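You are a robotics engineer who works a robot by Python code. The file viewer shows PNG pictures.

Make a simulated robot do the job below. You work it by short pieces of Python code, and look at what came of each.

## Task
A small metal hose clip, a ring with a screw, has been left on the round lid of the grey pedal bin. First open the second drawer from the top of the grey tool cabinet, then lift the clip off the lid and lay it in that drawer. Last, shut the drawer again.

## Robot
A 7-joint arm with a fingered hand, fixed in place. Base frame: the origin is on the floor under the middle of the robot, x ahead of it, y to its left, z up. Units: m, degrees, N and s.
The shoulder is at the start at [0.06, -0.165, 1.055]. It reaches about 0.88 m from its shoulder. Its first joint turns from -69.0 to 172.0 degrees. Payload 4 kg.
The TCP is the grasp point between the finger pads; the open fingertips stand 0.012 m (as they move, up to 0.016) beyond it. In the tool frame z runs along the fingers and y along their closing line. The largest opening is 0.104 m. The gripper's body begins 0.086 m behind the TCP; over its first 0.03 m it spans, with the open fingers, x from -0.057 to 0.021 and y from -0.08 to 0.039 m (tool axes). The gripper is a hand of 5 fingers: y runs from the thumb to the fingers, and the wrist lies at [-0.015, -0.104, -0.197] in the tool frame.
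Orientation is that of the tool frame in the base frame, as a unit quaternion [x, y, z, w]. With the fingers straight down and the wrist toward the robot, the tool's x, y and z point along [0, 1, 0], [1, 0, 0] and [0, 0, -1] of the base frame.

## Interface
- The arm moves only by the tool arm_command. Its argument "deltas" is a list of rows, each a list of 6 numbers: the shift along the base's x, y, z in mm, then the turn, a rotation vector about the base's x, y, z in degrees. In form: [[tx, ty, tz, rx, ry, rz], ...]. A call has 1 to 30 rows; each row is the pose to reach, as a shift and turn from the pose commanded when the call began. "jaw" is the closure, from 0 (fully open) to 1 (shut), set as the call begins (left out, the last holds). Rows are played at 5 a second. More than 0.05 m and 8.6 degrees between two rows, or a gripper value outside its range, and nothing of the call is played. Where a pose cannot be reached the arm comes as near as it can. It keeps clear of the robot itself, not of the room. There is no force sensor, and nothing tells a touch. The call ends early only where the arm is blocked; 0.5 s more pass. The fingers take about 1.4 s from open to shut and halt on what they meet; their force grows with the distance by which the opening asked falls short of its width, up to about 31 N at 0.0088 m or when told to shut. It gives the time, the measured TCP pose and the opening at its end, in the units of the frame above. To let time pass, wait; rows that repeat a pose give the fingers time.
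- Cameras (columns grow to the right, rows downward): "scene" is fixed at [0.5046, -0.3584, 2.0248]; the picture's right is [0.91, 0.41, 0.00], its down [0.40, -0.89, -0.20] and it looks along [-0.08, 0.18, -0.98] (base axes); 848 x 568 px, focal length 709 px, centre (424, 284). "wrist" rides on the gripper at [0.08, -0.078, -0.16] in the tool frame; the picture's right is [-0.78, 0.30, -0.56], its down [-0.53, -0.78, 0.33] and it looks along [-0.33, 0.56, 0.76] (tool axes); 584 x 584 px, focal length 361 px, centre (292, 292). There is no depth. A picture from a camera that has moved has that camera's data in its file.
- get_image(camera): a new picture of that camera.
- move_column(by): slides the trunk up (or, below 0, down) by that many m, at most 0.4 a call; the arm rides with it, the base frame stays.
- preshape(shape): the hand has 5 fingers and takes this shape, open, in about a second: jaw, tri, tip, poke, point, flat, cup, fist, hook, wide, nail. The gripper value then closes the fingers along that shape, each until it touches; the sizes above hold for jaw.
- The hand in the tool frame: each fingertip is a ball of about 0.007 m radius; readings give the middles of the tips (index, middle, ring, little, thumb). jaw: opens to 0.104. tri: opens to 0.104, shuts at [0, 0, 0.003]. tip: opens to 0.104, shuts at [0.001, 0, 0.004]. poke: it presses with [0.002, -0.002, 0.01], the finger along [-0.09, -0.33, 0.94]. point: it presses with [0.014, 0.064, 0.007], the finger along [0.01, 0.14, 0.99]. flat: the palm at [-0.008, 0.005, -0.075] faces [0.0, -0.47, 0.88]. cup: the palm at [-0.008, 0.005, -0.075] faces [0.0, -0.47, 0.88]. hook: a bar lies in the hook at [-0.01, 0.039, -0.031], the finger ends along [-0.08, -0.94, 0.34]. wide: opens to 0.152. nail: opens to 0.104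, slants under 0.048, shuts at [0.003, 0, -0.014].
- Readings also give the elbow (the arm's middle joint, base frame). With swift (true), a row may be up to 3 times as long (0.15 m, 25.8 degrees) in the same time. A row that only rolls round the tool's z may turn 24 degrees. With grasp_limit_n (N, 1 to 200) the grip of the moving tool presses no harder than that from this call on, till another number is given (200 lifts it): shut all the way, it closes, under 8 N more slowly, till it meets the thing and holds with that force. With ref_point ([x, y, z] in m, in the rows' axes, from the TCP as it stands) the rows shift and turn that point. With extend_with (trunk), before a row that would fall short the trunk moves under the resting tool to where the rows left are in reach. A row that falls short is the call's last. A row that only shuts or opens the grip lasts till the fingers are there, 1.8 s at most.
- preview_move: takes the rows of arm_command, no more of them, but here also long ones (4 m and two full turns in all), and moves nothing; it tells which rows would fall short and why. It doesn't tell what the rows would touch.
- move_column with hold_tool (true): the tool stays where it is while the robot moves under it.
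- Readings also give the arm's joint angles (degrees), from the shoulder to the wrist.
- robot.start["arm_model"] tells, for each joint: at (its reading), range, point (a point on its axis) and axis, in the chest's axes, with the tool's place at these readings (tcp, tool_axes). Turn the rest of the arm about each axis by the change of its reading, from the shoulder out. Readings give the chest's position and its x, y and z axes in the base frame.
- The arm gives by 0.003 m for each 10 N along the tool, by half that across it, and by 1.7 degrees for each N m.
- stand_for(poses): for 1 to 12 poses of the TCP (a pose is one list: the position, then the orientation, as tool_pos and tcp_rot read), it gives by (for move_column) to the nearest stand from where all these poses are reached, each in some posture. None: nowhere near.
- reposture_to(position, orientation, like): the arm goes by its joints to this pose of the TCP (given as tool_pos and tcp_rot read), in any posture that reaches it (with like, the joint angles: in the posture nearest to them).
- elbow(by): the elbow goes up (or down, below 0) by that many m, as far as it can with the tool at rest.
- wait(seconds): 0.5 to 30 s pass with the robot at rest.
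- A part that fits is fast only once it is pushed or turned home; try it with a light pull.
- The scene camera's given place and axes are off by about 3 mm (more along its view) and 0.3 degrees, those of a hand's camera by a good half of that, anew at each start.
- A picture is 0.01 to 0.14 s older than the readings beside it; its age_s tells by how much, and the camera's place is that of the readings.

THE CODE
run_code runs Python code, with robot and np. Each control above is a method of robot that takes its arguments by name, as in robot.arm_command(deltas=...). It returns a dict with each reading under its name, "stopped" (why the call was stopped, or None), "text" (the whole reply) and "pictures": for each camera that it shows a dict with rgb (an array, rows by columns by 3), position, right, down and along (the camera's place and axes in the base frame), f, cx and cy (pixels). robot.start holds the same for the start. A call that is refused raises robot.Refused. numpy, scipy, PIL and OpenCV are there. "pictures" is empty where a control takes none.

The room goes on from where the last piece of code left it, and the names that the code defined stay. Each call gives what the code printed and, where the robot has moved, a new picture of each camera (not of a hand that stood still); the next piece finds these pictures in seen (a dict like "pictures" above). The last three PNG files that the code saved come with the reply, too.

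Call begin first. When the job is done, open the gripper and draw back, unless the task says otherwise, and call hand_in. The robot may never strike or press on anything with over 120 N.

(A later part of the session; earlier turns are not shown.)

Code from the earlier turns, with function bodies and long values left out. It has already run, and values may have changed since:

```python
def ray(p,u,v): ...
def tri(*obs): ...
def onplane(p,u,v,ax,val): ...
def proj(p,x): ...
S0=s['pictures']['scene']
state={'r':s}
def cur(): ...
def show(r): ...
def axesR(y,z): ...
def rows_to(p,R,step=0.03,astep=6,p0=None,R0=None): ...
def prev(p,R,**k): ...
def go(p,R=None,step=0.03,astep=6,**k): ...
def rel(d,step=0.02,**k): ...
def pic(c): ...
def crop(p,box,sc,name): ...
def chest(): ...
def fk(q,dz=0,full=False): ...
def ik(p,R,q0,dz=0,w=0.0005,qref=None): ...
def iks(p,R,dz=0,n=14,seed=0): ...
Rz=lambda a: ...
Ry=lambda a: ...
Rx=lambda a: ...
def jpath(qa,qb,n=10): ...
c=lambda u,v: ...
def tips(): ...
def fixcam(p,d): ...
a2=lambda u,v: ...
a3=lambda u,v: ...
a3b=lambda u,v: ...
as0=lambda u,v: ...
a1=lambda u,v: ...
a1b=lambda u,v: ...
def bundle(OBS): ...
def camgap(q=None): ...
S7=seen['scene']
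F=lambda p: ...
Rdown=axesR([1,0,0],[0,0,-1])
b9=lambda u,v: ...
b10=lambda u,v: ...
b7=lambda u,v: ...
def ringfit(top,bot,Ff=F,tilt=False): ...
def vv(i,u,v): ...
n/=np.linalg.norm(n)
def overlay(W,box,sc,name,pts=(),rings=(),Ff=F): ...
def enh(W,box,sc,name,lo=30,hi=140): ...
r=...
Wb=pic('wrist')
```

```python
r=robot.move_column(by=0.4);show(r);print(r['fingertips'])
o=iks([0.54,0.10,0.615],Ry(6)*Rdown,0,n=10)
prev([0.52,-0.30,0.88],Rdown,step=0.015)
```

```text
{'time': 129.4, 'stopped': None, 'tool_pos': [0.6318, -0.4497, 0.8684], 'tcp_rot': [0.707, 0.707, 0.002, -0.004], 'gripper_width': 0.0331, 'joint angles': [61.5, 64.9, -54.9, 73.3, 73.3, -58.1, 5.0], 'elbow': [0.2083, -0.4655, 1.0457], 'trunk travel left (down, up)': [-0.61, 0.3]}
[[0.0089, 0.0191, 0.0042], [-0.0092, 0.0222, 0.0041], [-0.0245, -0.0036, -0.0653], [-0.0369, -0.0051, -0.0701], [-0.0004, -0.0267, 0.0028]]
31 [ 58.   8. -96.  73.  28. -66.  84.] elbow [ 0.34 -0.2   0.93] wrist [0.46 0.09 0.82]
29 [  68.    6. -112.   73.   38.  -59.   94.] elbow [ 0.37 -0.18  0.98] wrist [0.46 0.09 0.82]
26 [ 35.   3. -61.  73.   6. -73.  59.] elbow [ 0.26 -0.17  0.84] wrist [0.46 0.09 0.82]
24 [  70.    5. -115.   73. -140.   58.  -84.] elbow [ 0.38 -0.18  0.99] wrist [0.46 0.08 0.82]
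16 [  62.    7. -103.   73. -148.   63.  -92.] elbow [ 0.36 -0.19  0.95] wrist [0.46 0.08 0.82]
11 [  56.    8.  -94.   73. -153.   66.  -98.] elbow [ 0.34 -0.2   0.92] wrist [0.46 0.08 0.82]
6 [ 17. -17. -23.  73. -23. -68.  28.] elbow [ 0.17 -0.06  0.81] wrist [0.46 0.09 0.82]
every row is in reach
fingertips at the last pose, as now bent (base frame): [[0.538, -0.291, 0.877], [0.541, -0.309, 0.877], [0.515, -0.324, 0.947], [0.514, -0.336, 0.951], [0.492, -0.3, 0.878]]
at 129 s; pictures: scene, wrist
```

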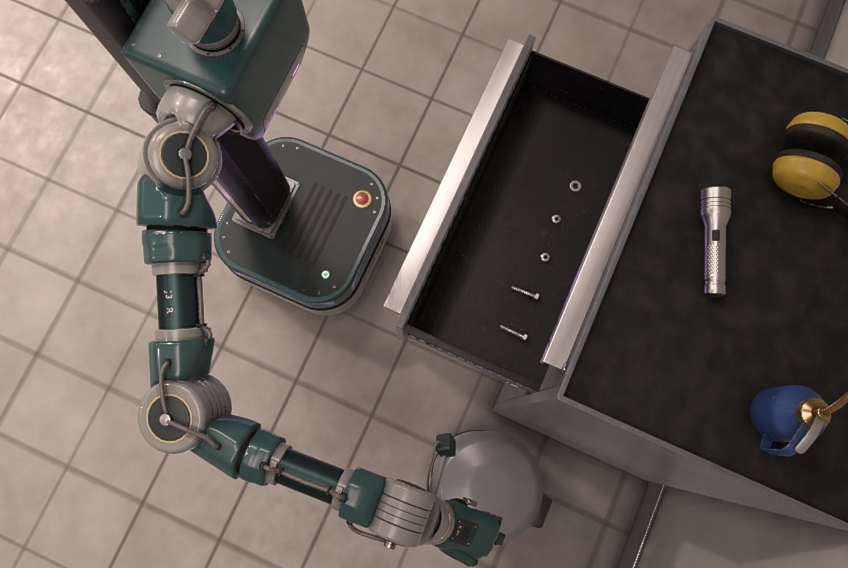

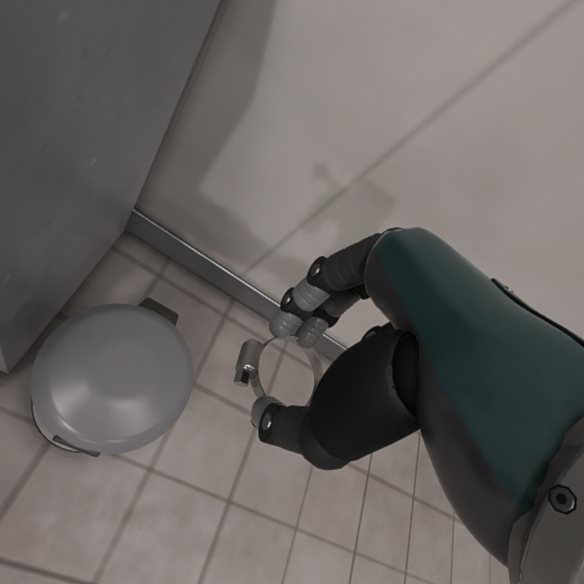

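```python
go([0.53,-0.38,0.865],Rdown,step=0.015)
prev([0.52,-0.10,0.84],Rdown,step=0.018)
go([0.52,-0.10,0.84],Rdown,step=0.018);print(camgap())
```

```text
{'time': 131.7, 'stopped': None, 'tool_pos': [0.5288, -0.3807, 0.8654], 'tcp_rot': [0.708, 0.706, 0.0, 0.0], 'gripper_width': 0.0331, 'joint angles': [51.4, 81.1, -55.4, 105.9, 66.5, -54.6, 29.1], 'elbow': [0.1191, -0.4953, 1.0768], 'trunk travel left (down, up)': [-0.61, 0.3]}
every row is in reach
fingertips at the last pose, as now bent (base frame): [[0.539, -0.09, 0.836], [0.542, -0.108, 0.837], [0.516, -0.124, 0.907], [0.515, -0.136, 0.911], [0.493, -0.099, 0.837]]
{'time': 135.9, 'stopped': None, 'tool_pos': [0.5206, -0.0998, 0.8408], 'tcp_rot': [0.705, 0.709, -0.002, 0.002], 'gripper_width': 0.0336, 'joint angles': [55.1, 45.0, -63.2, 119.9, 35.3, -86.5, 63.8], 'elbow': [0.2724, -0.3905, 0.978], 'trunk travel left (down, up)': [-0.61, 0.3]}
0.1053164565819673
at 136 s; pictures: scene, wrist
```

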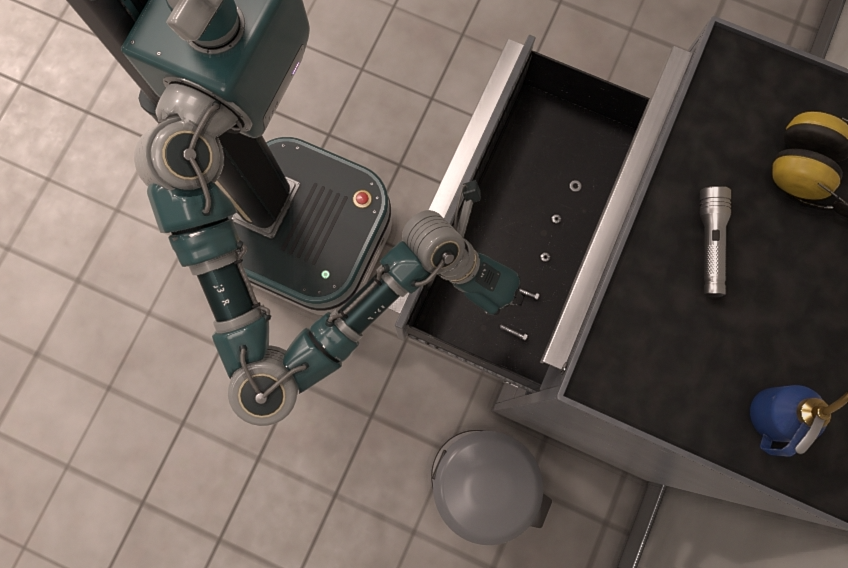

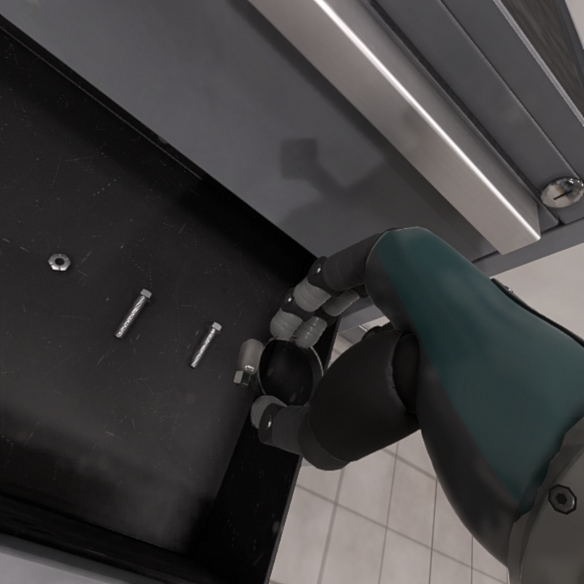

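```python
Wd1=seen['wrist']
Rl=Ry(5)*Rdown
go([0.53,0.10,0.80],Rl,step=0.018);print(camgap())
state['r']=robot.wait(seconds=0.5);Wd2=pic('wrist')
crop(Wd1,(30,230,240,390),5,'a.png');crop(Wd2,(60,200,330,420),4,'b.png')
```

```text
{'time': 138.8, 'stopped': None, 'tool_pos': [0.5292, 0.1015, 0.8002], 'tcp_rot': [0.707, 0.706, -0.029, -0.031], 'gripper_width': 0.0325, 'joint angles': [58.3, 11.4, -71.5, 96.7, 28.2, -94.2, 71.8], 'elbow': [0.3486, -0.2163, 0.94], 'trunk travel left (down, up)': [-0.61, 0.3]}
0.10531716872833811
at 139 s; pictures: scene, wrist, a.png, b.png
```

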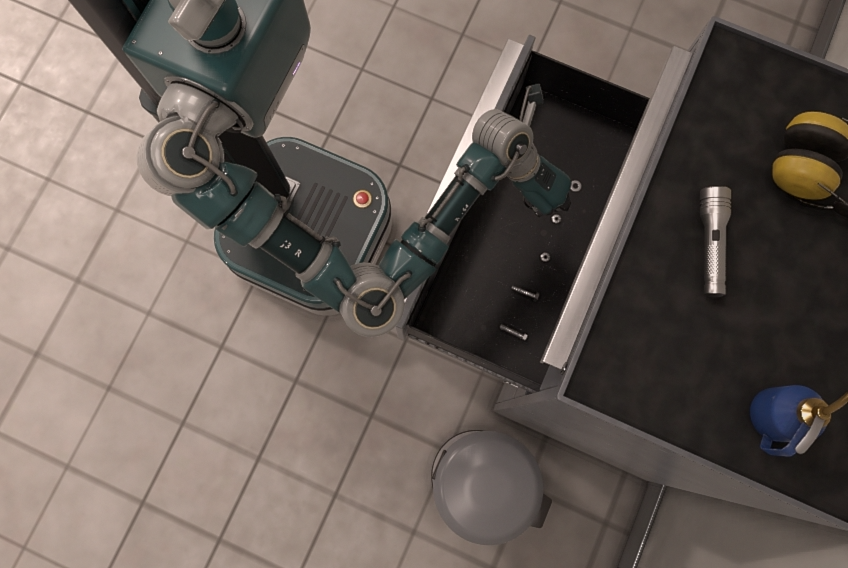

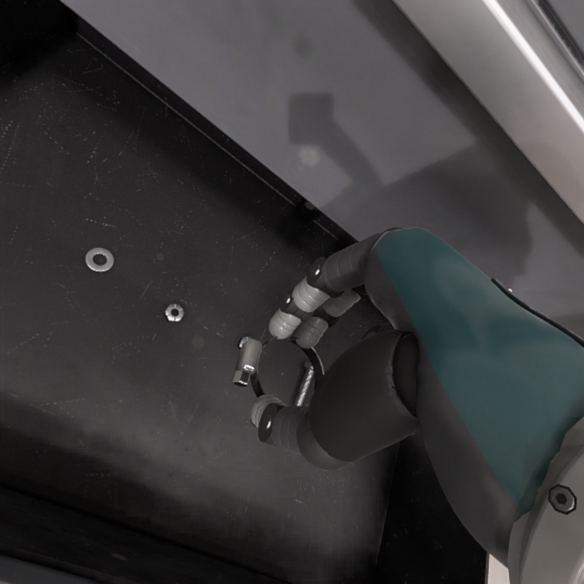

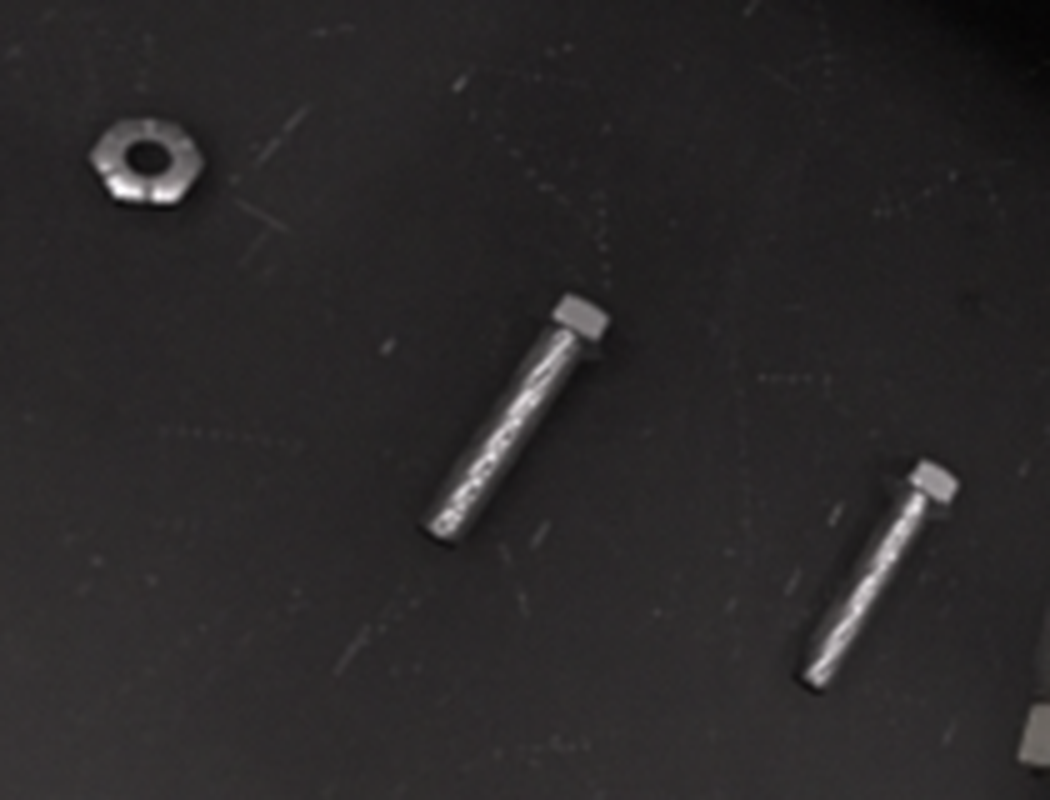

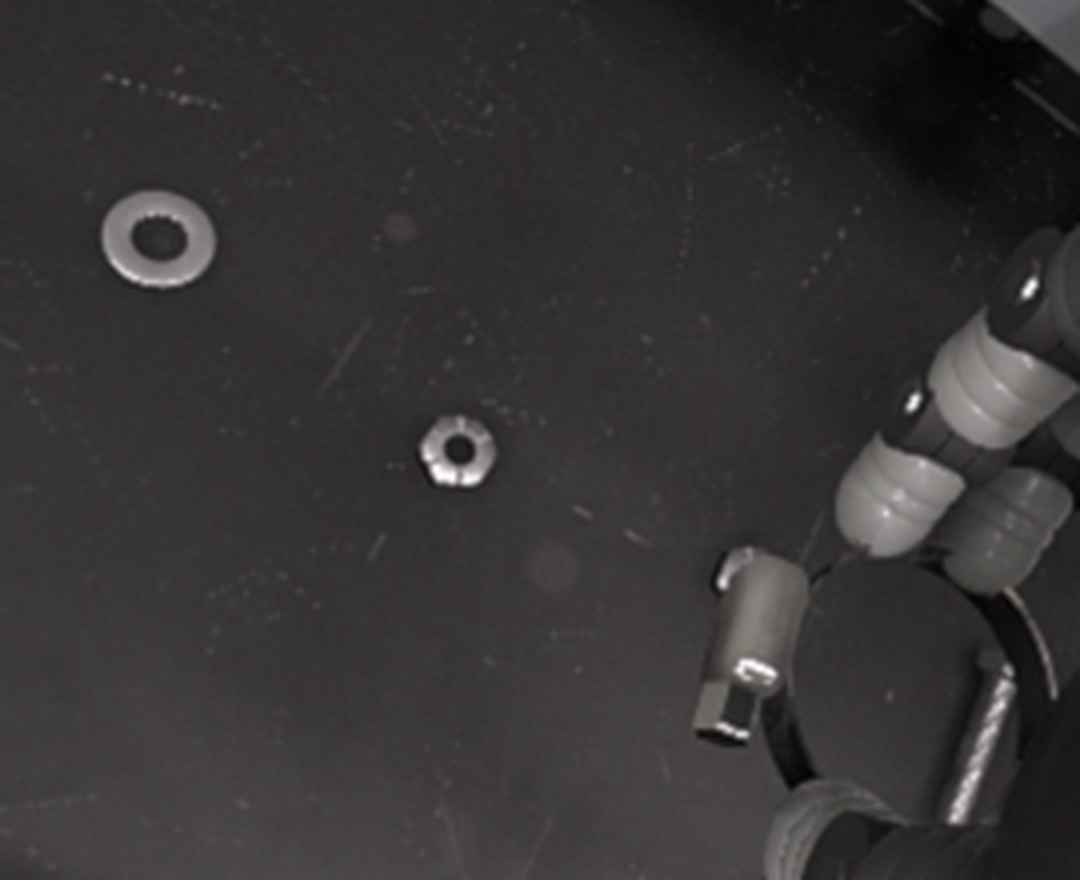

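```python
print('scratch',tri((F(Wd1),30+388/5,230+347/5),(F(Wd2),60+890/4,200+695/4)))
print('nut',tri((F(Wd1),30+148/5,230+158/5),(F(Wd2),60+748/4,200+580/4)))
print('washer',tri((F(S7),575.3,186),(F(Wd2),60+159/4,200+239/4)))
print('nut2',tri((F(S7),556,218.5),(F(Wd2),60+459/4,200+450/4)))
r=robot.elbow(by=0.09);show(r);print(camgap(),r['fingertips'])
```

```text
scratch (array([0.5927, 0.0039, 0.5961]), [0.0004, 0.0004])
nut (array([0.5992, 0.0608, 0.6033]), [0.0003, 0.0003])
washer (array([0.5994, 0.2305, 0.5958]), [0.0014, 0.0014])
nut2 (array([0.589 , 0.145 , 0.6017]), [0.0014, 0.0014])
{'time': 140.4, 'stopped': None, 'tool_pos': [0.5297, 0.1011, 0.8004], 'tcp_rot': [0.708, 0.705, -0.027, -0.03], 'gripper_width': 0.0325, 'joint angles': [76.0, 13.9, -92.2, 96.8, 43.3, -83.3, 86.9], 'elbow': [0.3847, -0.2275, 1.0333], 'trunk travel left (down, up)': [-0.61, 0.3]}
0.10532173964327417 [[0.0083, 0.0187, 0.0035], [-0.009, 0.0233, 0.0038], [-0.0245, -0.0036, -0.0653], [-0.0369, -0.0051, -0.0701], [0.0001, -0.027, 0.002]]
at 140 s; pictures: scene, wrist
```

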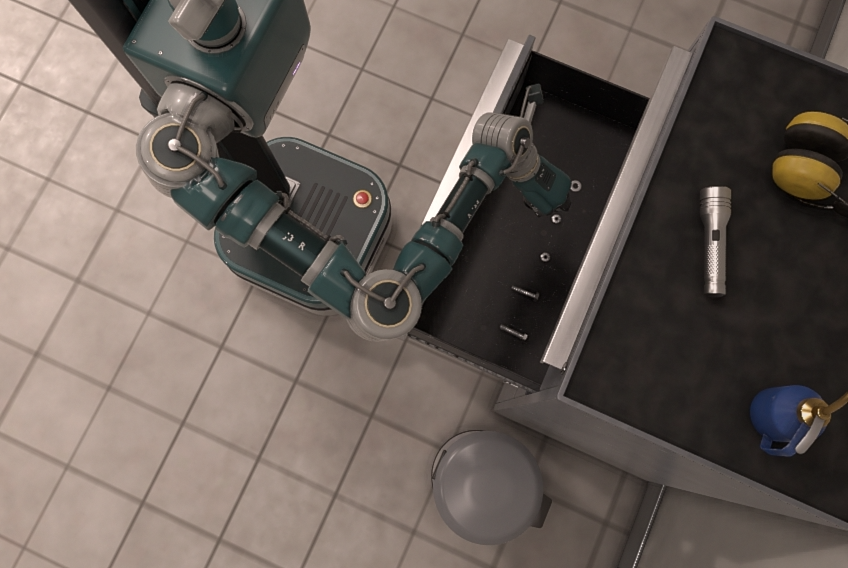

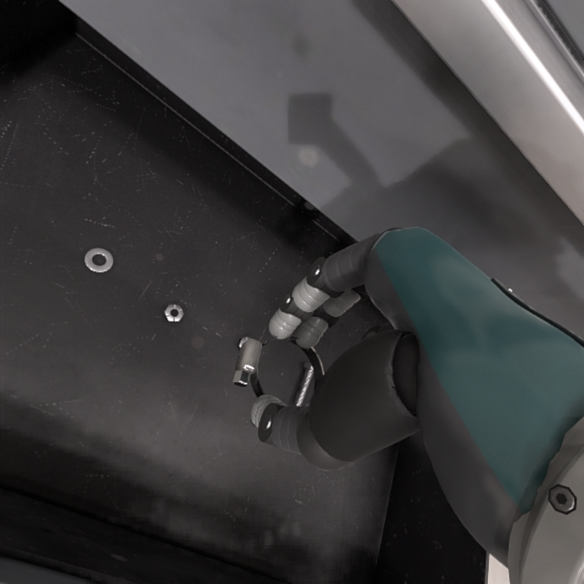

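```python
go([0.548,0.10,0.72],Rl,step=0.012)
go([0.548,0.10,0.648],Rl,step=0.01);state['r']=robot.wait(seconds=0.5)
p,R,pts=fk(state['r']['joint angles'],0,True);print(np.array(pts[3:]))
Wd3=pic('wrist');crop(Wd3,(60,140,380,460),3,'a.png')
```

```text
{'time': 142.2, 'stopped': None, 'tool_pos': [0.549, 0.1001, 0.7204], 'tcp_rot': [0.707, 0.706, -0.034, -0.033], 'gripper_width': 0.0325, 'joint angles': [69.2, 11.9, -96.1, 86.5, 37.6, -74.3, 85.5], 'elbow': [0.3744, -0.2137, 0.995], 'trunk travel left (down, up)': [-0.61, 0.3]}
{'time': 144.3, 'stopped': None, 'tool_pos': [0.5453, 0.1, 0.6465], 'tcp_rot': [0.705, 0.708, -0.032, -0.028], 'gripper_width': 0.0314, 'joint angles': [63.1, 9.3, -99.6, 78.2, 31.5, -67.1, 86.8], 'elbow': [0.3612, -0.2, 0.9577], 'trunk travel left (down, up)': [-0.61, 0.3]}
[[ 0.3611 -0.1992  0.9587]
 [ 0.4032 -0.1121  0.9195]
 [ 0.4567  0.088   0.853 ]
 [ 0.4862  0.0879  0.8066]]
at 145 s; pictures: scene, wrist, a.png
```

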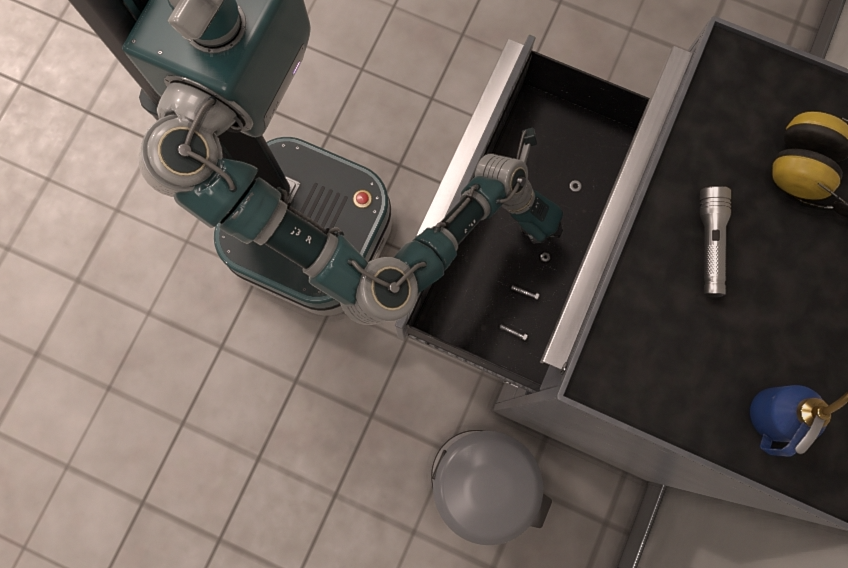

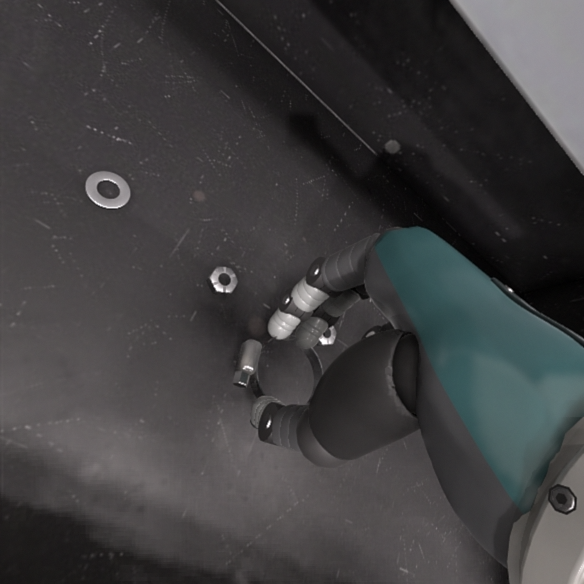

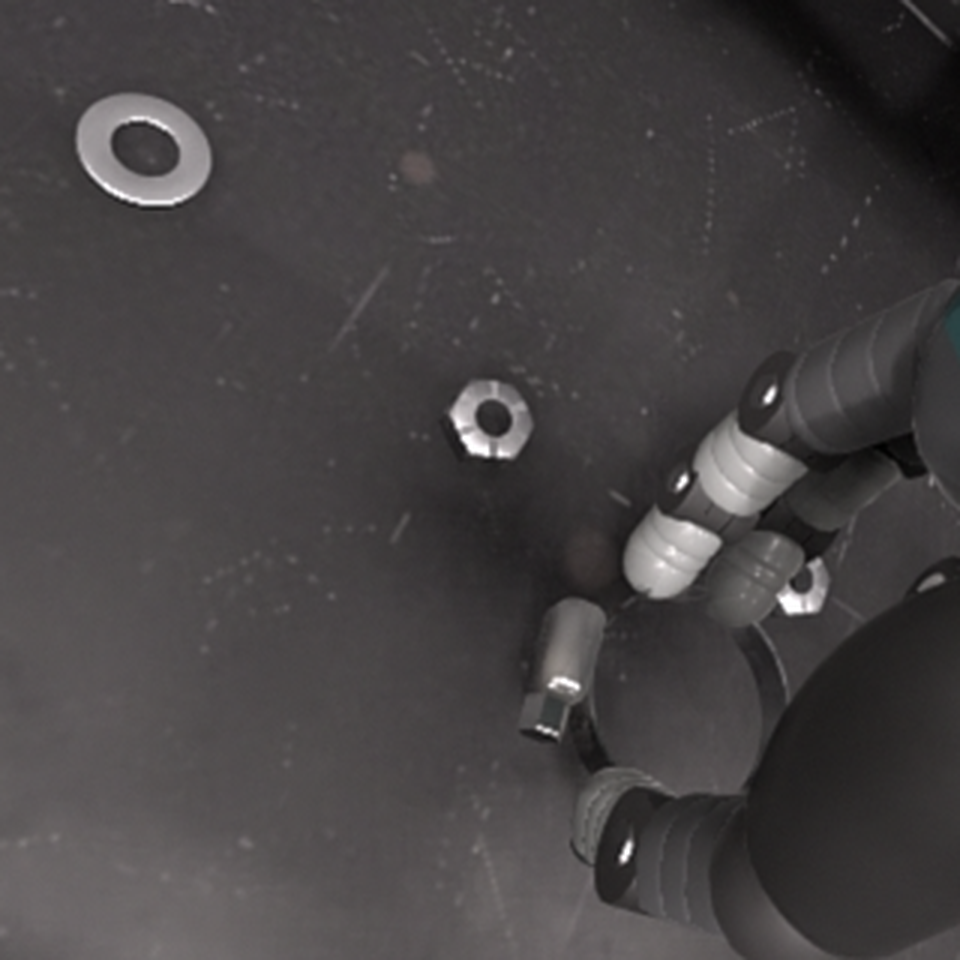

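```python
print('washer',tri((F(Wd3),60+145/3,140+149/3),(F(Wd2),60+159/4,200+239/4)))
print('spot',tri((F(Wd3),60+416/3,140+167/3),(F(Wd2),60+399/4,200+227/4)))
print('spot',tri((F(Wd3),60+619/3,140+497/3),(F(Wd2),60+582/4,200+512/4)))
rel([0.004,0,-0.03],step=0.005)
zs=[]
for i in range(8):
    r=robot.arm_command(deltas=[[0,0,-1.5,0,0,0]]*2);state['r']=r;zs.append(r['tool_pos'][2])
    print(r['tool_pos'],r['tcp_rot'],r['gripper_width'],[r['fingertips'][i] for i in (0,1,4)])
    if (len(zs)>2 and zs[-3]-zs[-1]<0.001) or zs[-1]<0.607: break
```

```text
washer (array([0.5996, 0.2317, 0.5976]), [0.0005, 0.0005])
spot (array([0.6381, 0.1884, 0.5931]), [0.0004, 0.0004])
spot (array([0.5959, 0.1083, 0.5915]), [0.0001, 0.0001])
{'time': 146.6, 'stopped': None, 'tool_pos': [0.551, 0.1014, 0.6163], 'tcp_rot': [0.705, 0.708, -0.032, -0.028], 'gripper_width': 0.0314, 'joint angles': [61.2, 7.5, -101.1, 72.6, 30.4, -63.0, 86.9], 'elbow': [0.358, -0.1921, 0.9464], 'trunk travel left (down, up)': [-0.61, 0.3]}
[0.5506, 0.0994, 0.6164] [0.705, 0.708, -0.032, -0.028] 0.0317 [[0.009, 0.0193, 0.0044], [-0.0089, 0.0218, 0.0041], [-0.0001, -0.0272, 0.003]]
[0.551, 0.0998, 0.6159] [0.705, 0.708, -0.032, -0.028] 0.0317 [[0.009, 0.0193, 0.0044], [-0.0089, 0.0218, 0.0041], [-0.0001, -0.0272, 0.003]]
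[0.5511, 0.1001, 0.6121] [0.704, 0.709, -0.031, -0.027] 0.0317 [[0.009, 0.0193, 0.0044], [-0.0089, 0.0218, 0.0041], [-0.0001, -0.0272, 0.003]]
[0.551, 0.1002, 0.6117] [0.704, 0.709, -0.031, -0.027] 0.0317 [[0.009, 0.0193, 0.0044], [-0.0089, 0.0218, 0.0041], [-0.0001, -0.0272, 0.003]]
[0.55, 0.0997, 0.6094] [0.704, 0.709, -0.031, -0.027] 0.0317 [[0.009, 0.0193, 0.0044], [-0.0089, 0.0218, 0.0041], [-0.0001, -0.0272, 0.003]]
[0.5501, 0.0988, 0.6085] [0.704, 0.709, -0.031, -0.027] 0.0318 [[0.0081, 0.0179, 0.004], [-0.0089, 0.0218, 0.0041], [-0.0001, -0.0272, 0.003]]
[0.5503, 0.0988, 0.6082] [0.705, 0.709, -0.029, -0.027] 0.0323 [[0.0081, 0.0179, 0.004], [-0.0089, 0.0218, 0.0041], [0.0, -0.0272, 0.0031]]
[0.5539, 0.1008, 0.6074] [0.705, 0.708, -0.028, -0.025] 0.0327 [[0.0077, 0.018, 0.0033], [-0.0086, 0.0218, 0.0035], [-0.0011, -0.0286, 0.0033]]
at 152 s; pictures: scene, wrist
```

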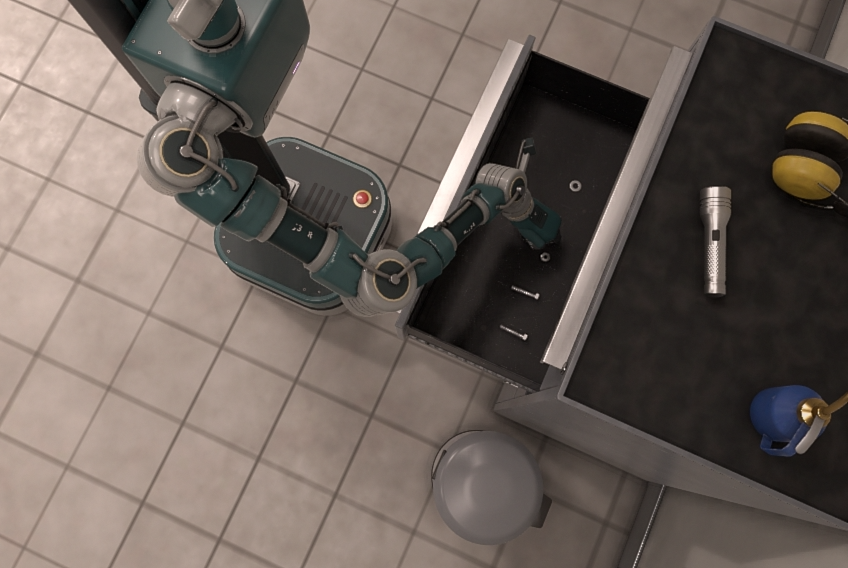

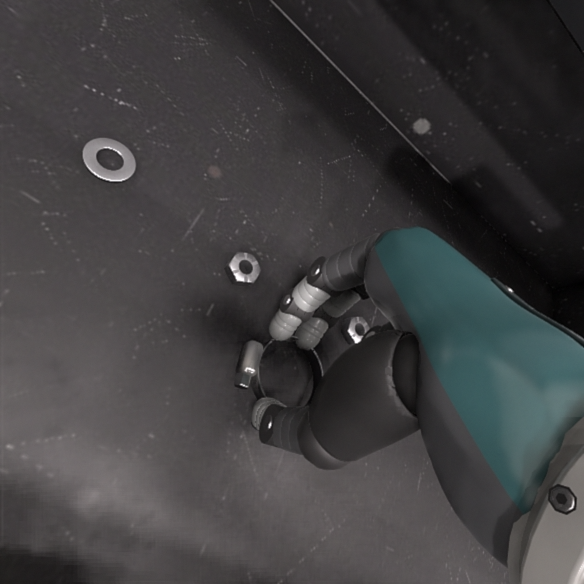

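```python
r=robot.arm_command(deltas=[[0,0,2.0,0,0,0]]*2);show(r)
for j in (0.62,0.52,0.42):
    r=robot.arm_command(deltas=[[0]*6]*2,jaw=j);state['r']=r;print(r['gripper_width'])
rel([0,0,0.015],step=0.004)
rel([-0.005,0,0.06],step=0.012)
```

```text
{'time': 152.4, 'stopped': None, 'tool_pos': [0.5502, 0.0993, 0.6091], 'tcp_rot': [0.704, 0.709, -0.03, -0.026], 'gripper_width': 0.0322, 'joint angles': [60.2, 7.1, -101.1, 71.2, 29.4, -62.0, 86.9], 'elbow': [0.3515, -0.1872, 0.9422], 'trunk travel left (down, up)': [-0.61, 0.3]}
0.0381
0.0551
0.0601
{'time': 156.7, 'stopped': None, 'tool_pos': [0.5513, 0.0999, 0.6216], 'tcp_rot': [0.705, 0.708, -0.031, -0.027], 'gripper_width': 0.06, 'joint angles': [61.2, 7.9, -100.3, 73.6, 30.3, -63.8, 86.5], 'elbow': [0.3535, -0.1928, 0.9484], 'trunk travel left (down, up)': [-0.61, 0.3]}
{'time': 158.4, 'stopped': None, 'tool_pos': [0.5465, 0.0988, 0.6814], 'tcp_rot': [0.704, 0.709, -0.03, -0.027], 'gripper_width': 0.06, 'joint angles': [66.6, 10.9, -98.8, 83.3, 34.3, -70.6, 86.9], 'elbow': [0.369, -0.2084, 0.9769], 'trunk travel left (down, up)': [-0.61, 0.3]}
at 158 s; pictures: scene, wrist
```

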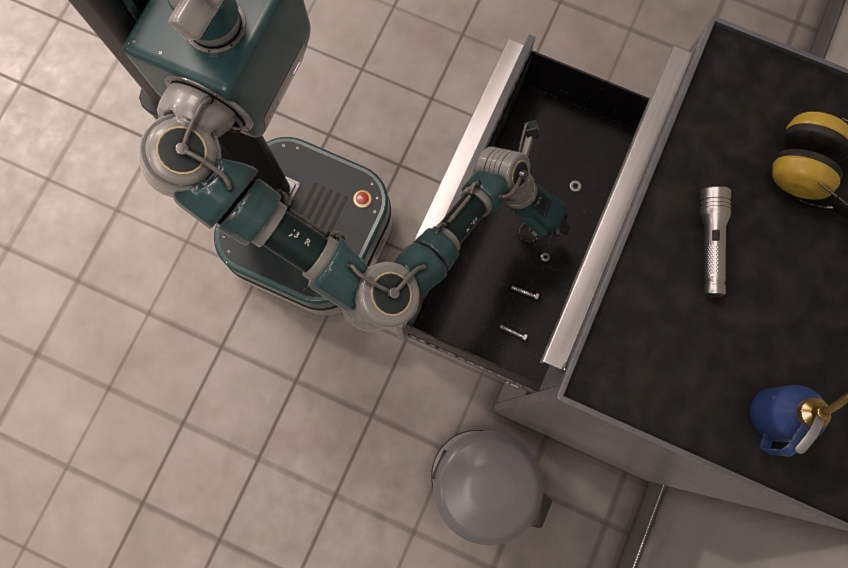

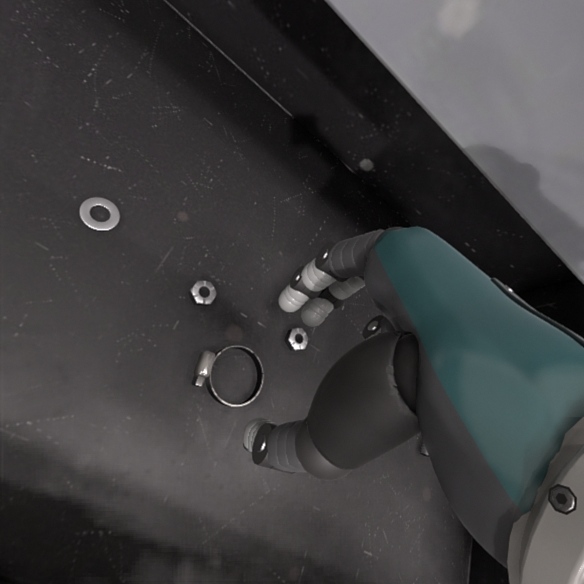

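```python
go([0.52,0.08,0.86],Rdown,step=0.02)
r=robot.preshape(shape='fist');show(r);print(r['fingertips'])
for dz in (0.05,0.15):
  for P in ([0.28,-0.08,0.85],[0.28,-0.08,0.69],[0.6,-0.08,0.69]):
    print(dz,P);o=iks(P,Rdown,dz,n=8)
```

```text
{'time': 160.8, 'stopped': None, 'tool_pos': [0.5194, 0.082, 0.86], 'tcp_rot': [0.708, 0.706, -0.001, -0.002], 'gripper_width': 0.06, 'joint angles': [81.0, 18.2, -89.6, 106.9, 44.2, -89.3, 88.9], 'elbow': [0.3857, -0.2519, 1.0636], 'trunk travel left (down, up)': [-0.61, 0.3]}
{'time': 162.4, 'stopped': None, 'tool_pos': [0.5196, 0.0819, 0.8596], 'tcp_rot': [0.709, 0.706, -0.001, -0.002], 'gripper_width': 0.0, 'joint angles': [80.9, 18.2, -89.7, 106.9, 44.2, -89.3, 88.9], 'elbow': [0.384, -0.2541, 1.0602], 'trunk travel left (down, up)': [-0.61, 0.3]}
[[0.0063, -0.0053, -0.0569], [-0.0092, -0.0074, -0.0557], [-0.025, -0.0112, -0.0573], [-0.0365, -0.01, -0.0623], [0.0215, 0.0209, -0.0196]]
0.05 [0.28, -0.08, 0.85]
0.05 [0.28, -0.08, 0.69]
1 [-43. -22.  -4. 132. -10. -52. -15.] elbow [-0.14 -0.04  0.92] wrist [ 0.18 -0.09  0.89]
1 [  7.  48. -73. 132. 163.  80. -99.] elbow [ 0.1  -0.4   0.92] wrist [ 0.18 -0.1   0.89]
0.05 [0.6, -0.08, 0.69]
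47 [ 32.  24. -49.  84.  13. -63.  46.] elbow [ 0.24 -0.29  0.9 ] wrist [ 0.5  -0.09  0.89]
39 [  69.   31. -108.   84.   30.  -49.   86.] elbow [ 0.34 -0.32  1.05] wrist [ 0.5  -0.09  0.89]
11 [ 17. -12.   2.  84. -12. -63.  -1.] elbow [ 0.18 -0.1   0.85] wrist [ 0.5  -0.09  0.89]
11 [  59.   33.  -93.   84. -153.   53. -104.] elbow [ 0.32 -0.33  1.01] wrist [ 0.5  -0.1   0.89]
10 [  58.   33.  -90.   84. -154.   54. -106.] elbow [ 0.31 -0.33  1.  ] wrist [ 0.5  -0.1   0.89]
0.15 [0.28, -0.08, 0.85]
2 [-41. -14. -12. 142. -16. -65.  -4.] elbow [-0.14 -0.08  1.  ] wrist [ 0.18 -0.09  1.05]
1 [ -16.   36.  -43.  142.  163.   83. -126.] elbow [-0.01 -0.35  0.99] wrist [ 0.18 -0.1   1.05]
0.15 [0.28, -0.08, 0.69]
31 [-28.  22. -31. 113. -26. -51.  50.] elbow [-0.07 -0.28  0.97] wrist [ 0.18 -0.09  0.89]
7 [  8.  43. -79. 113. 157.  68. -89.] elbow [ 0.1  -0.38  1.  ] wrist [ 0.18 -0.1   0.89]
4 [-38. -19.   1. 113.  -6. -37. -14.] elbow [-0.12 -0.06  1.  ] wrist [ 0.18 -0.09  0.89]
0.15 [0.6, -0.08, 0.69]
42 [  57.   24. -105.   65.   22.  -39.   87.] elbow [ 0.33 -0.28  1.08] wrist [ 0.5  -0.09  0.89]
16 [ 18.  -7.  -2.  65. -10. -46.   7.] elbow [ 0.18 -0.12  0.95] wrist [ 0.5  -0.09  0.89]
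11 [  71.   16. -136.   65.   26.  -33.  113.] elbow [ 0.37 -0.24  1.14] wrist [ 0.5  -0.09  0.89]
5 [  55.   24. -101.   65. -159.   40.  -96.] elbow [ 0.32 -0.29  1.08] wrist [ 0.5  -0.1   0.89]
1 [  46.   24.  -84.   65. -163.   43. -108.] elbow [ 0.29 -0.29  1.04] wrist [ 0.5  -0.1   0.89]
at 162 s; pictures: scene, wrist
```

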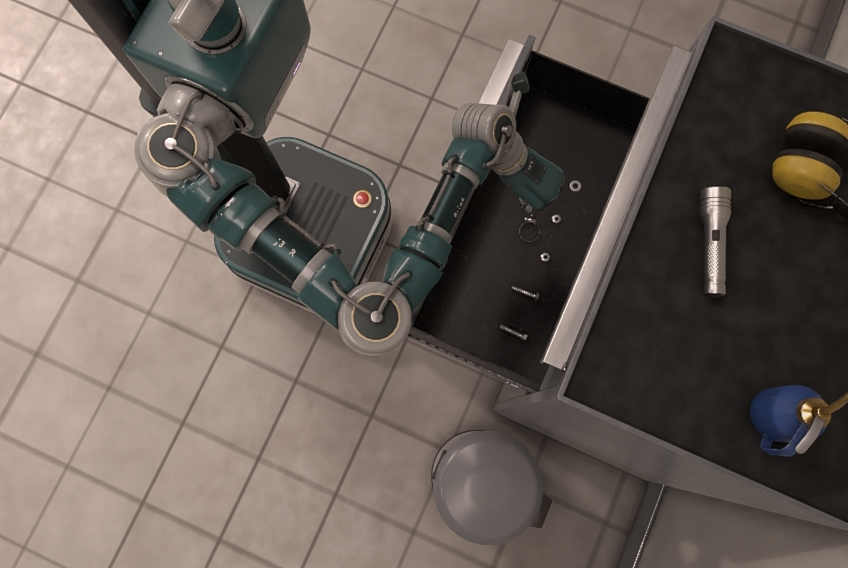

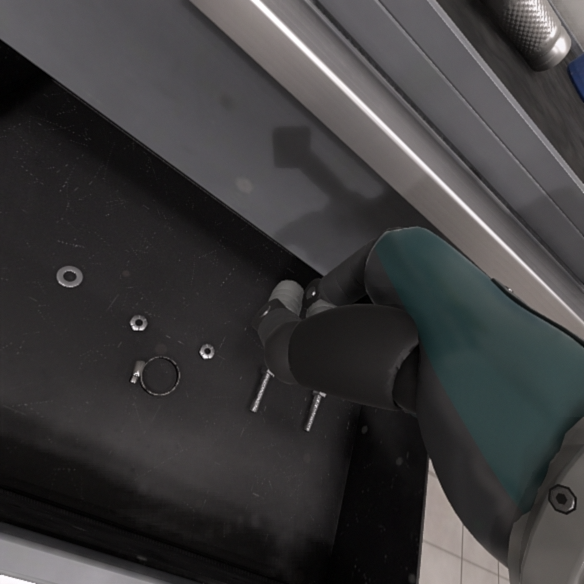

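```python
r=robot.move_column(by=0.2);show(r)
go([0.46,-0.03,0.85],Ry(8)*Rdown,step=0.025);print(camgap())
prev([0.27,-0.05,0.81],Ry(8)*Rdown,step=0.02)
```

```text
{'time': 165.8, 'stopped': None, 'tool_pos': [0.5197, 0.0812, 1.0597], 'tcp_rot': [0.708, 0.706, -0.001, -0.002], 'gripper_width': 0.0, 'joint angles': [80.8, 18.2, -89.7, 106.8, 44.0, -89.2, 88.9], 'elbow': [0.3881, -0.2507, 1.2629], 'trunk travel left (down, up)': [-0.81, 0.1]}
{'time': 168.2, 'stopped': None, 'tool_pos': [0.4601, -0.0312, 0.8502], 'tcp_rot': [0.705, 0.706, -0.047, -0.051], 'gripper_width': 0.0, 'joint angles': [61.6, 33.8, -102.4, 106.6, 26.8, -69.3, 91.3], 'elbow': [0.3175, -0.3387, 1.1727], 'trunk travel left (down, up)': [-0.81, 0.1]}
0.10532379181415746
every row is in reach
fingertips at the last pose, as now bent (base frame): [[0.272, -0.042, 0.869], [0.27, -0.057, 0.869], [0.269, -0.073, 0.873], [0.269, -0.085, 0.878], [0.29, -0.029, 0.828]]
at 168 s; pictures: scene, wrist
```

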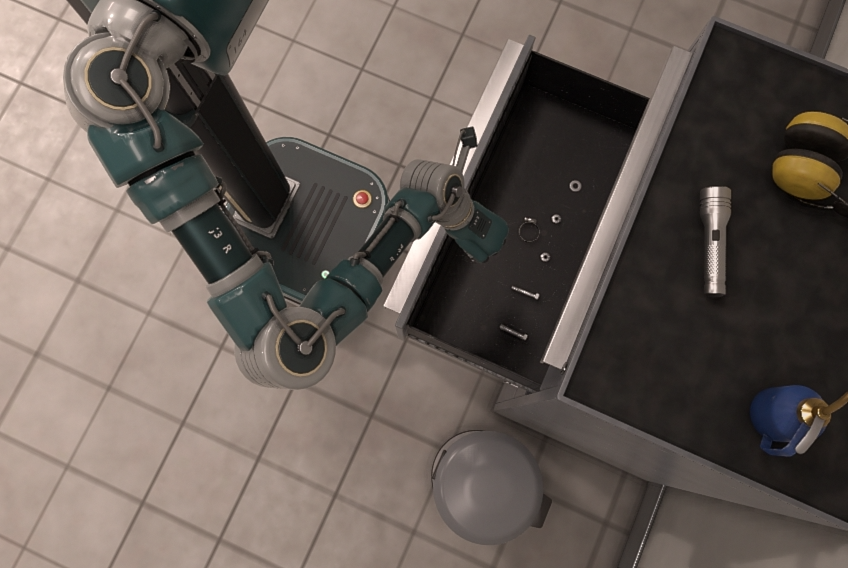

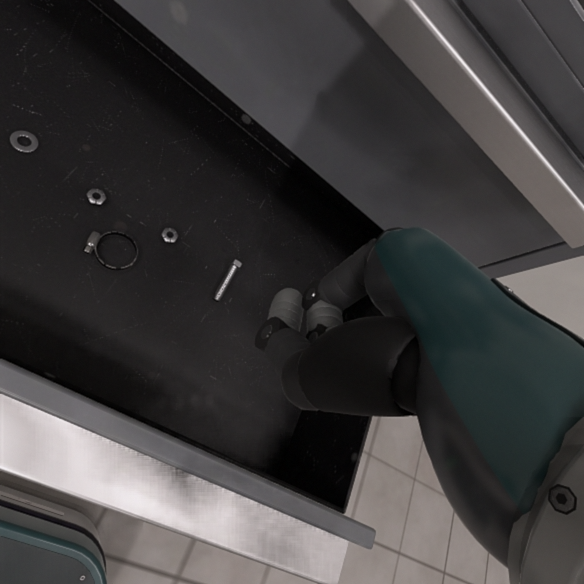

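```python
go([0.27,-0.05,0.81],Ry(8)*Rdown,step=0.02);print(camgap())
prev([0.28,-0.05,0.688],Rdown,step=0.015)
go([0.28,-0.05,0.688],Rdown,step=0.015);print(camgap())
print(robot.preview_move(deltas=[[11.*i,0,0,0,0,0] for i in range(1,31)])['text'])
```

```text
{'time': 170.7, 'stopped': None, 'tool_pos': [0.2693, -0.0489, 0.8089], 'tcp_rot': [0.704, 0.706, -0.052, -0.048], 'gripper_width': 0.0, 'joint angles': [45.7, 38.1, -113.9, 125.3, 1.4, -84.5, 108.2], 'elbow': [0.2542, -0.3572, 1.1121], 'trunk travel left (down, up)': [-0.81, 0.1]}
0.10533467503111918
every row is in reach
fingertips at the last pose, as now bent (base frame): [[0.275, -0.044, 0.747], [0.273, -0.059, 0.747], [0.271, -0.075, 0.751], [0.27, -0.087, 0.756], [0.298, -0.03, 0.71]]
{'time': 173.3, 'stopped': None, 'tool_pos': [0.2786, -0.0495, 0.6891], 'tcp_rot': [0.709, 0.705, 0.001, -0.001], 'gripper_width': 0.0, 'joint angles': [36.1, 30.6, -118.2, 100.2, -15.4, -73.9, 119.7], 'elbow': [0.2318, -0.3221, 1.0659], 'trunk travel left (down, up)': [-0.81, 0.1]}
0.10534435260252861
every row is in reach
fingertips at the last pose, as now bent (base frame): [[0.605, -0.044, 0.747], [0.603, -0.059, 0.747], [0.601, -0.075, 0.751], [0.6, -0.087, 0.756], [0.628, -0.03, 0.71]]
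at 173 s; pictures: scene, wrist
```

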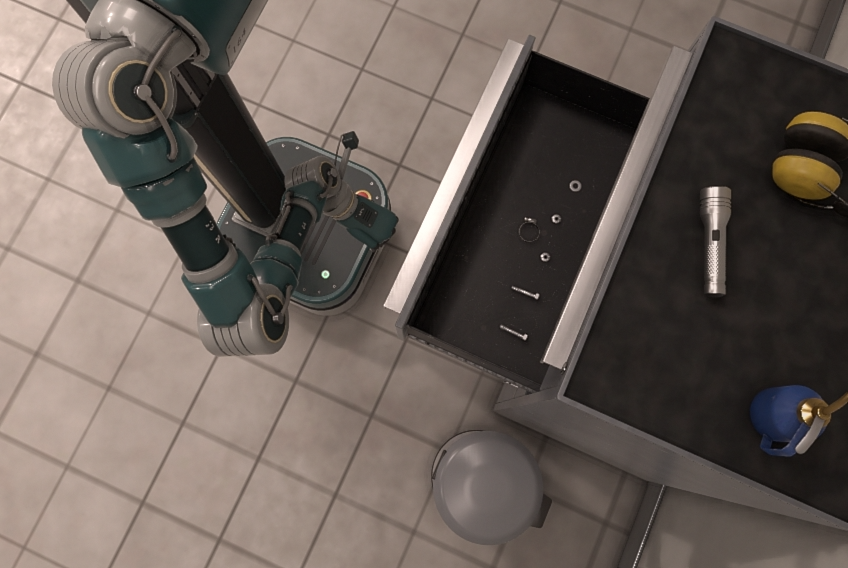

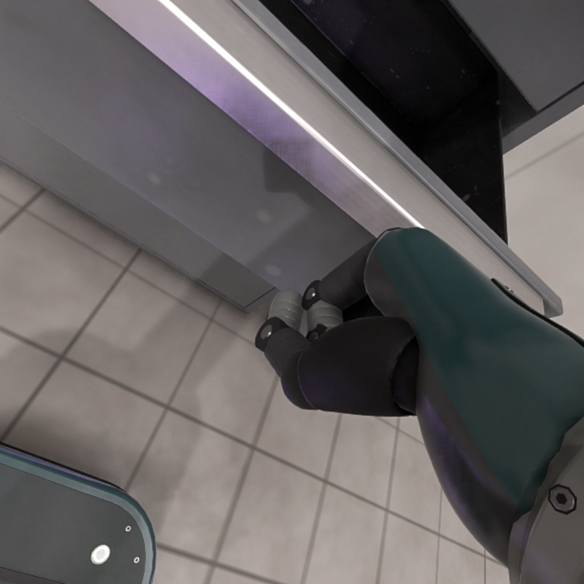

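```python
rel([0.05,0,0],step=0.004)
rel([0.07,0,0],step=0.007);state['r']=robot.wait(seconds=0.5)
Sx=pic('scene');crop(Sx,(400,280,580,420),6,'a.png');print(state['r']['fingertips'])
```

```text
{'time': 176.3, 'stopped': None, 'tool_pos': [0.3271, -0.0506, 0.6913], 'tcp_rot': [0.709, 0.705, 0.004, 0.001], 'gripper_width': 0.0, 'joint angles': [39.9, 30.0, -116.4, 96.7, -11.3, -68.9, 117.6], 'elbow': [0.2479, -0.32, 1.0753], 'trunk travel left (down, up)': [-0.81, 0.1]}
{'time': 178.8, 'stopped': None, 'tool_pos': [0.3989, -0.0486, 0.6895], 'tcp_rot': [0.71, 0.704, 0.004, 0.001], 'gripper_width': 0.0, 'joint angles': [44.3, 28.3, -113.2, 89.3, -5.0, -60.9, 113.3], 'elbow': [0.2695, -0.3108, 1.0861], 'trunk travel left (down, up)': [-0.81, 0.1]}
[[0.0054, -0.0055, -0.0583], [-0.0089, -0.0083, -0.058], [-0.0254, -0.0092, -0.0626], [-0.0366, -0.0105, -0.0672], [0.0197, 0.0183, -0.0204]]
at 179 s; pictures: scene, wrist, a.png
```

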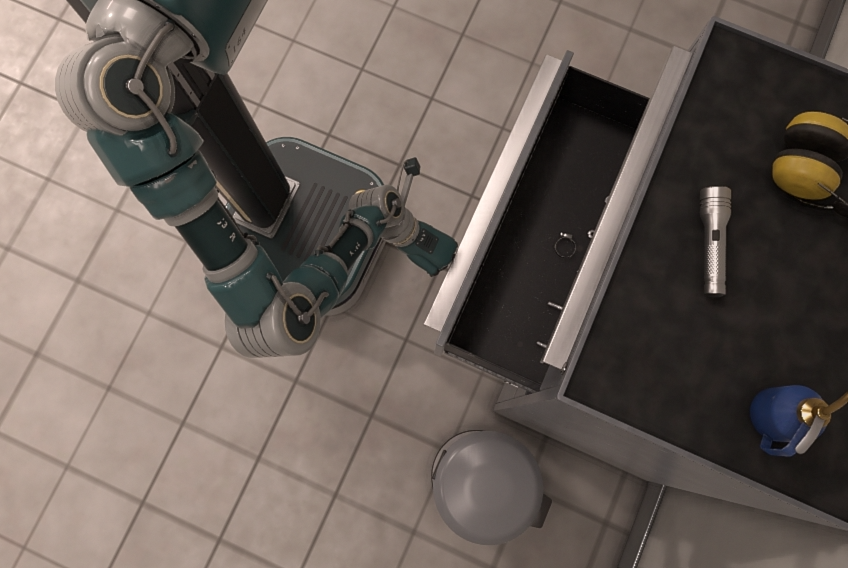

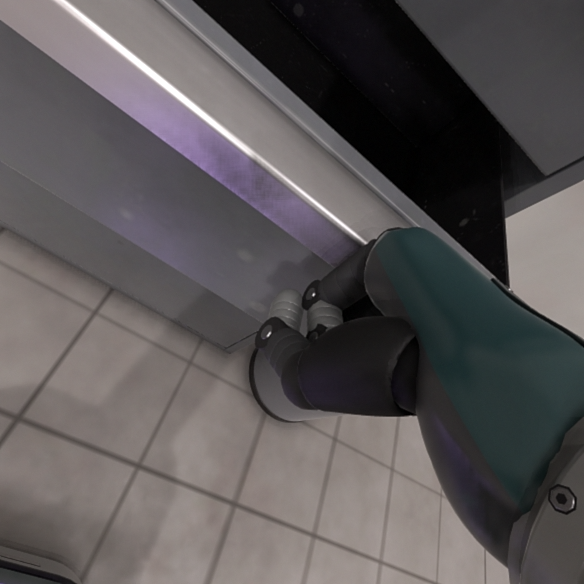

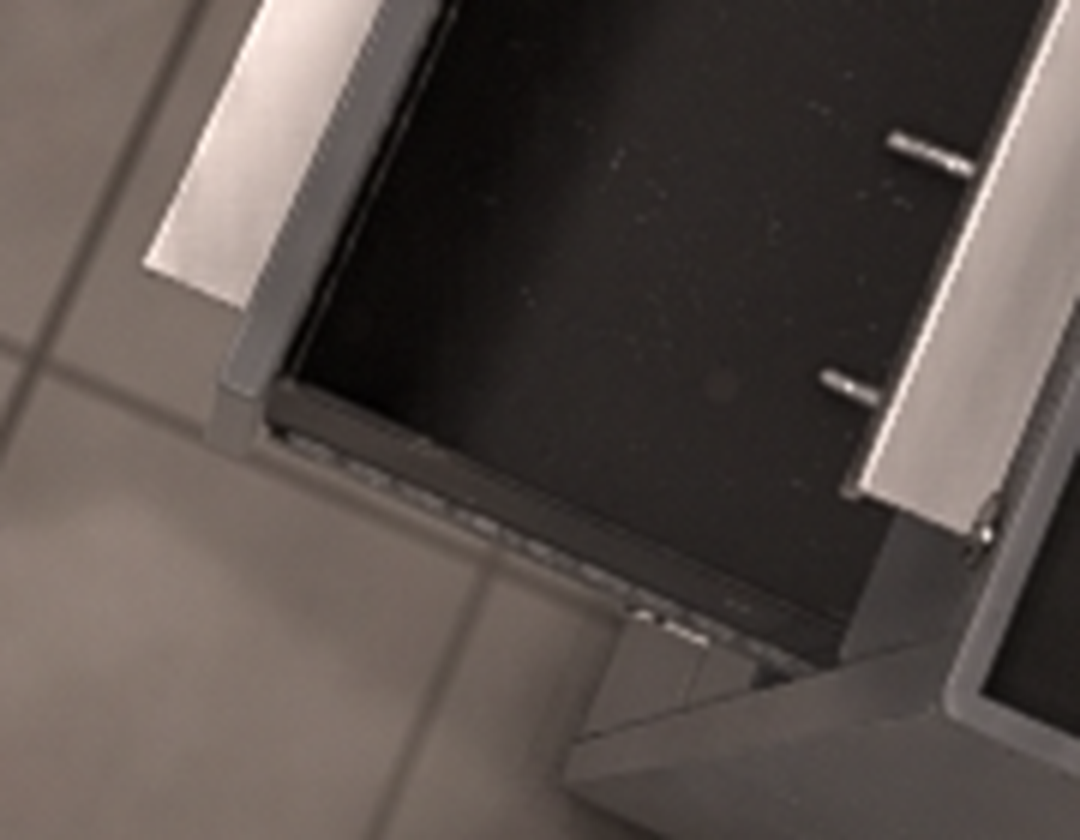

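```python
xa=onplane(F(Sx),400+143/6,280+265/6,2,0.754);xb=onplane(F(S0),495+378/12,340+362/12,2,0.754)
left=xb[0]-xa[0];print(xa,xb,left,'shut at TCP x',cur()[0][0]+left)
rel([left-0.015,0,0],step=0.008);state['r']=robot.wait(seconds=0.5)
Sx=pic('scene');crop(Sx,(495,340,575,420),12,'a.png');print(state['r']['fingertips'])
```

```text
[ 0.4361 -0.192   0.754 ] [ 0.6373 -0.1921  0.754 ] 0.20123229092657324 shut at TCP x 0.6003322909265733
{'time': 184.5, 'stopped': None, 'tool_pos': [0.5866, -0.0497, 0.6892], 'tcp_rot': [0.71, 0.705, 0.003, 0.001], 'gripper_width': 0.0, 'joint angles': [53.5, 14.6, -111.0, 53.5, 17.2, -35.7, 96.9], 'elbow': [0.3212, -0.2329, 1.1104], 'trunk travel left (down, up)': [-0.81, 0.1]}
[[0.0054, -0.0055, -0.0583], [-0.0099, -0.0069, -0.0573], [-0.0254, -0.0092, -0.0626], [-0.0366, -0.0105, -0.0672], [0.0197, 0.0183, -0.0204]]
at 185 s; pictures: scene, wrist, a.png
```

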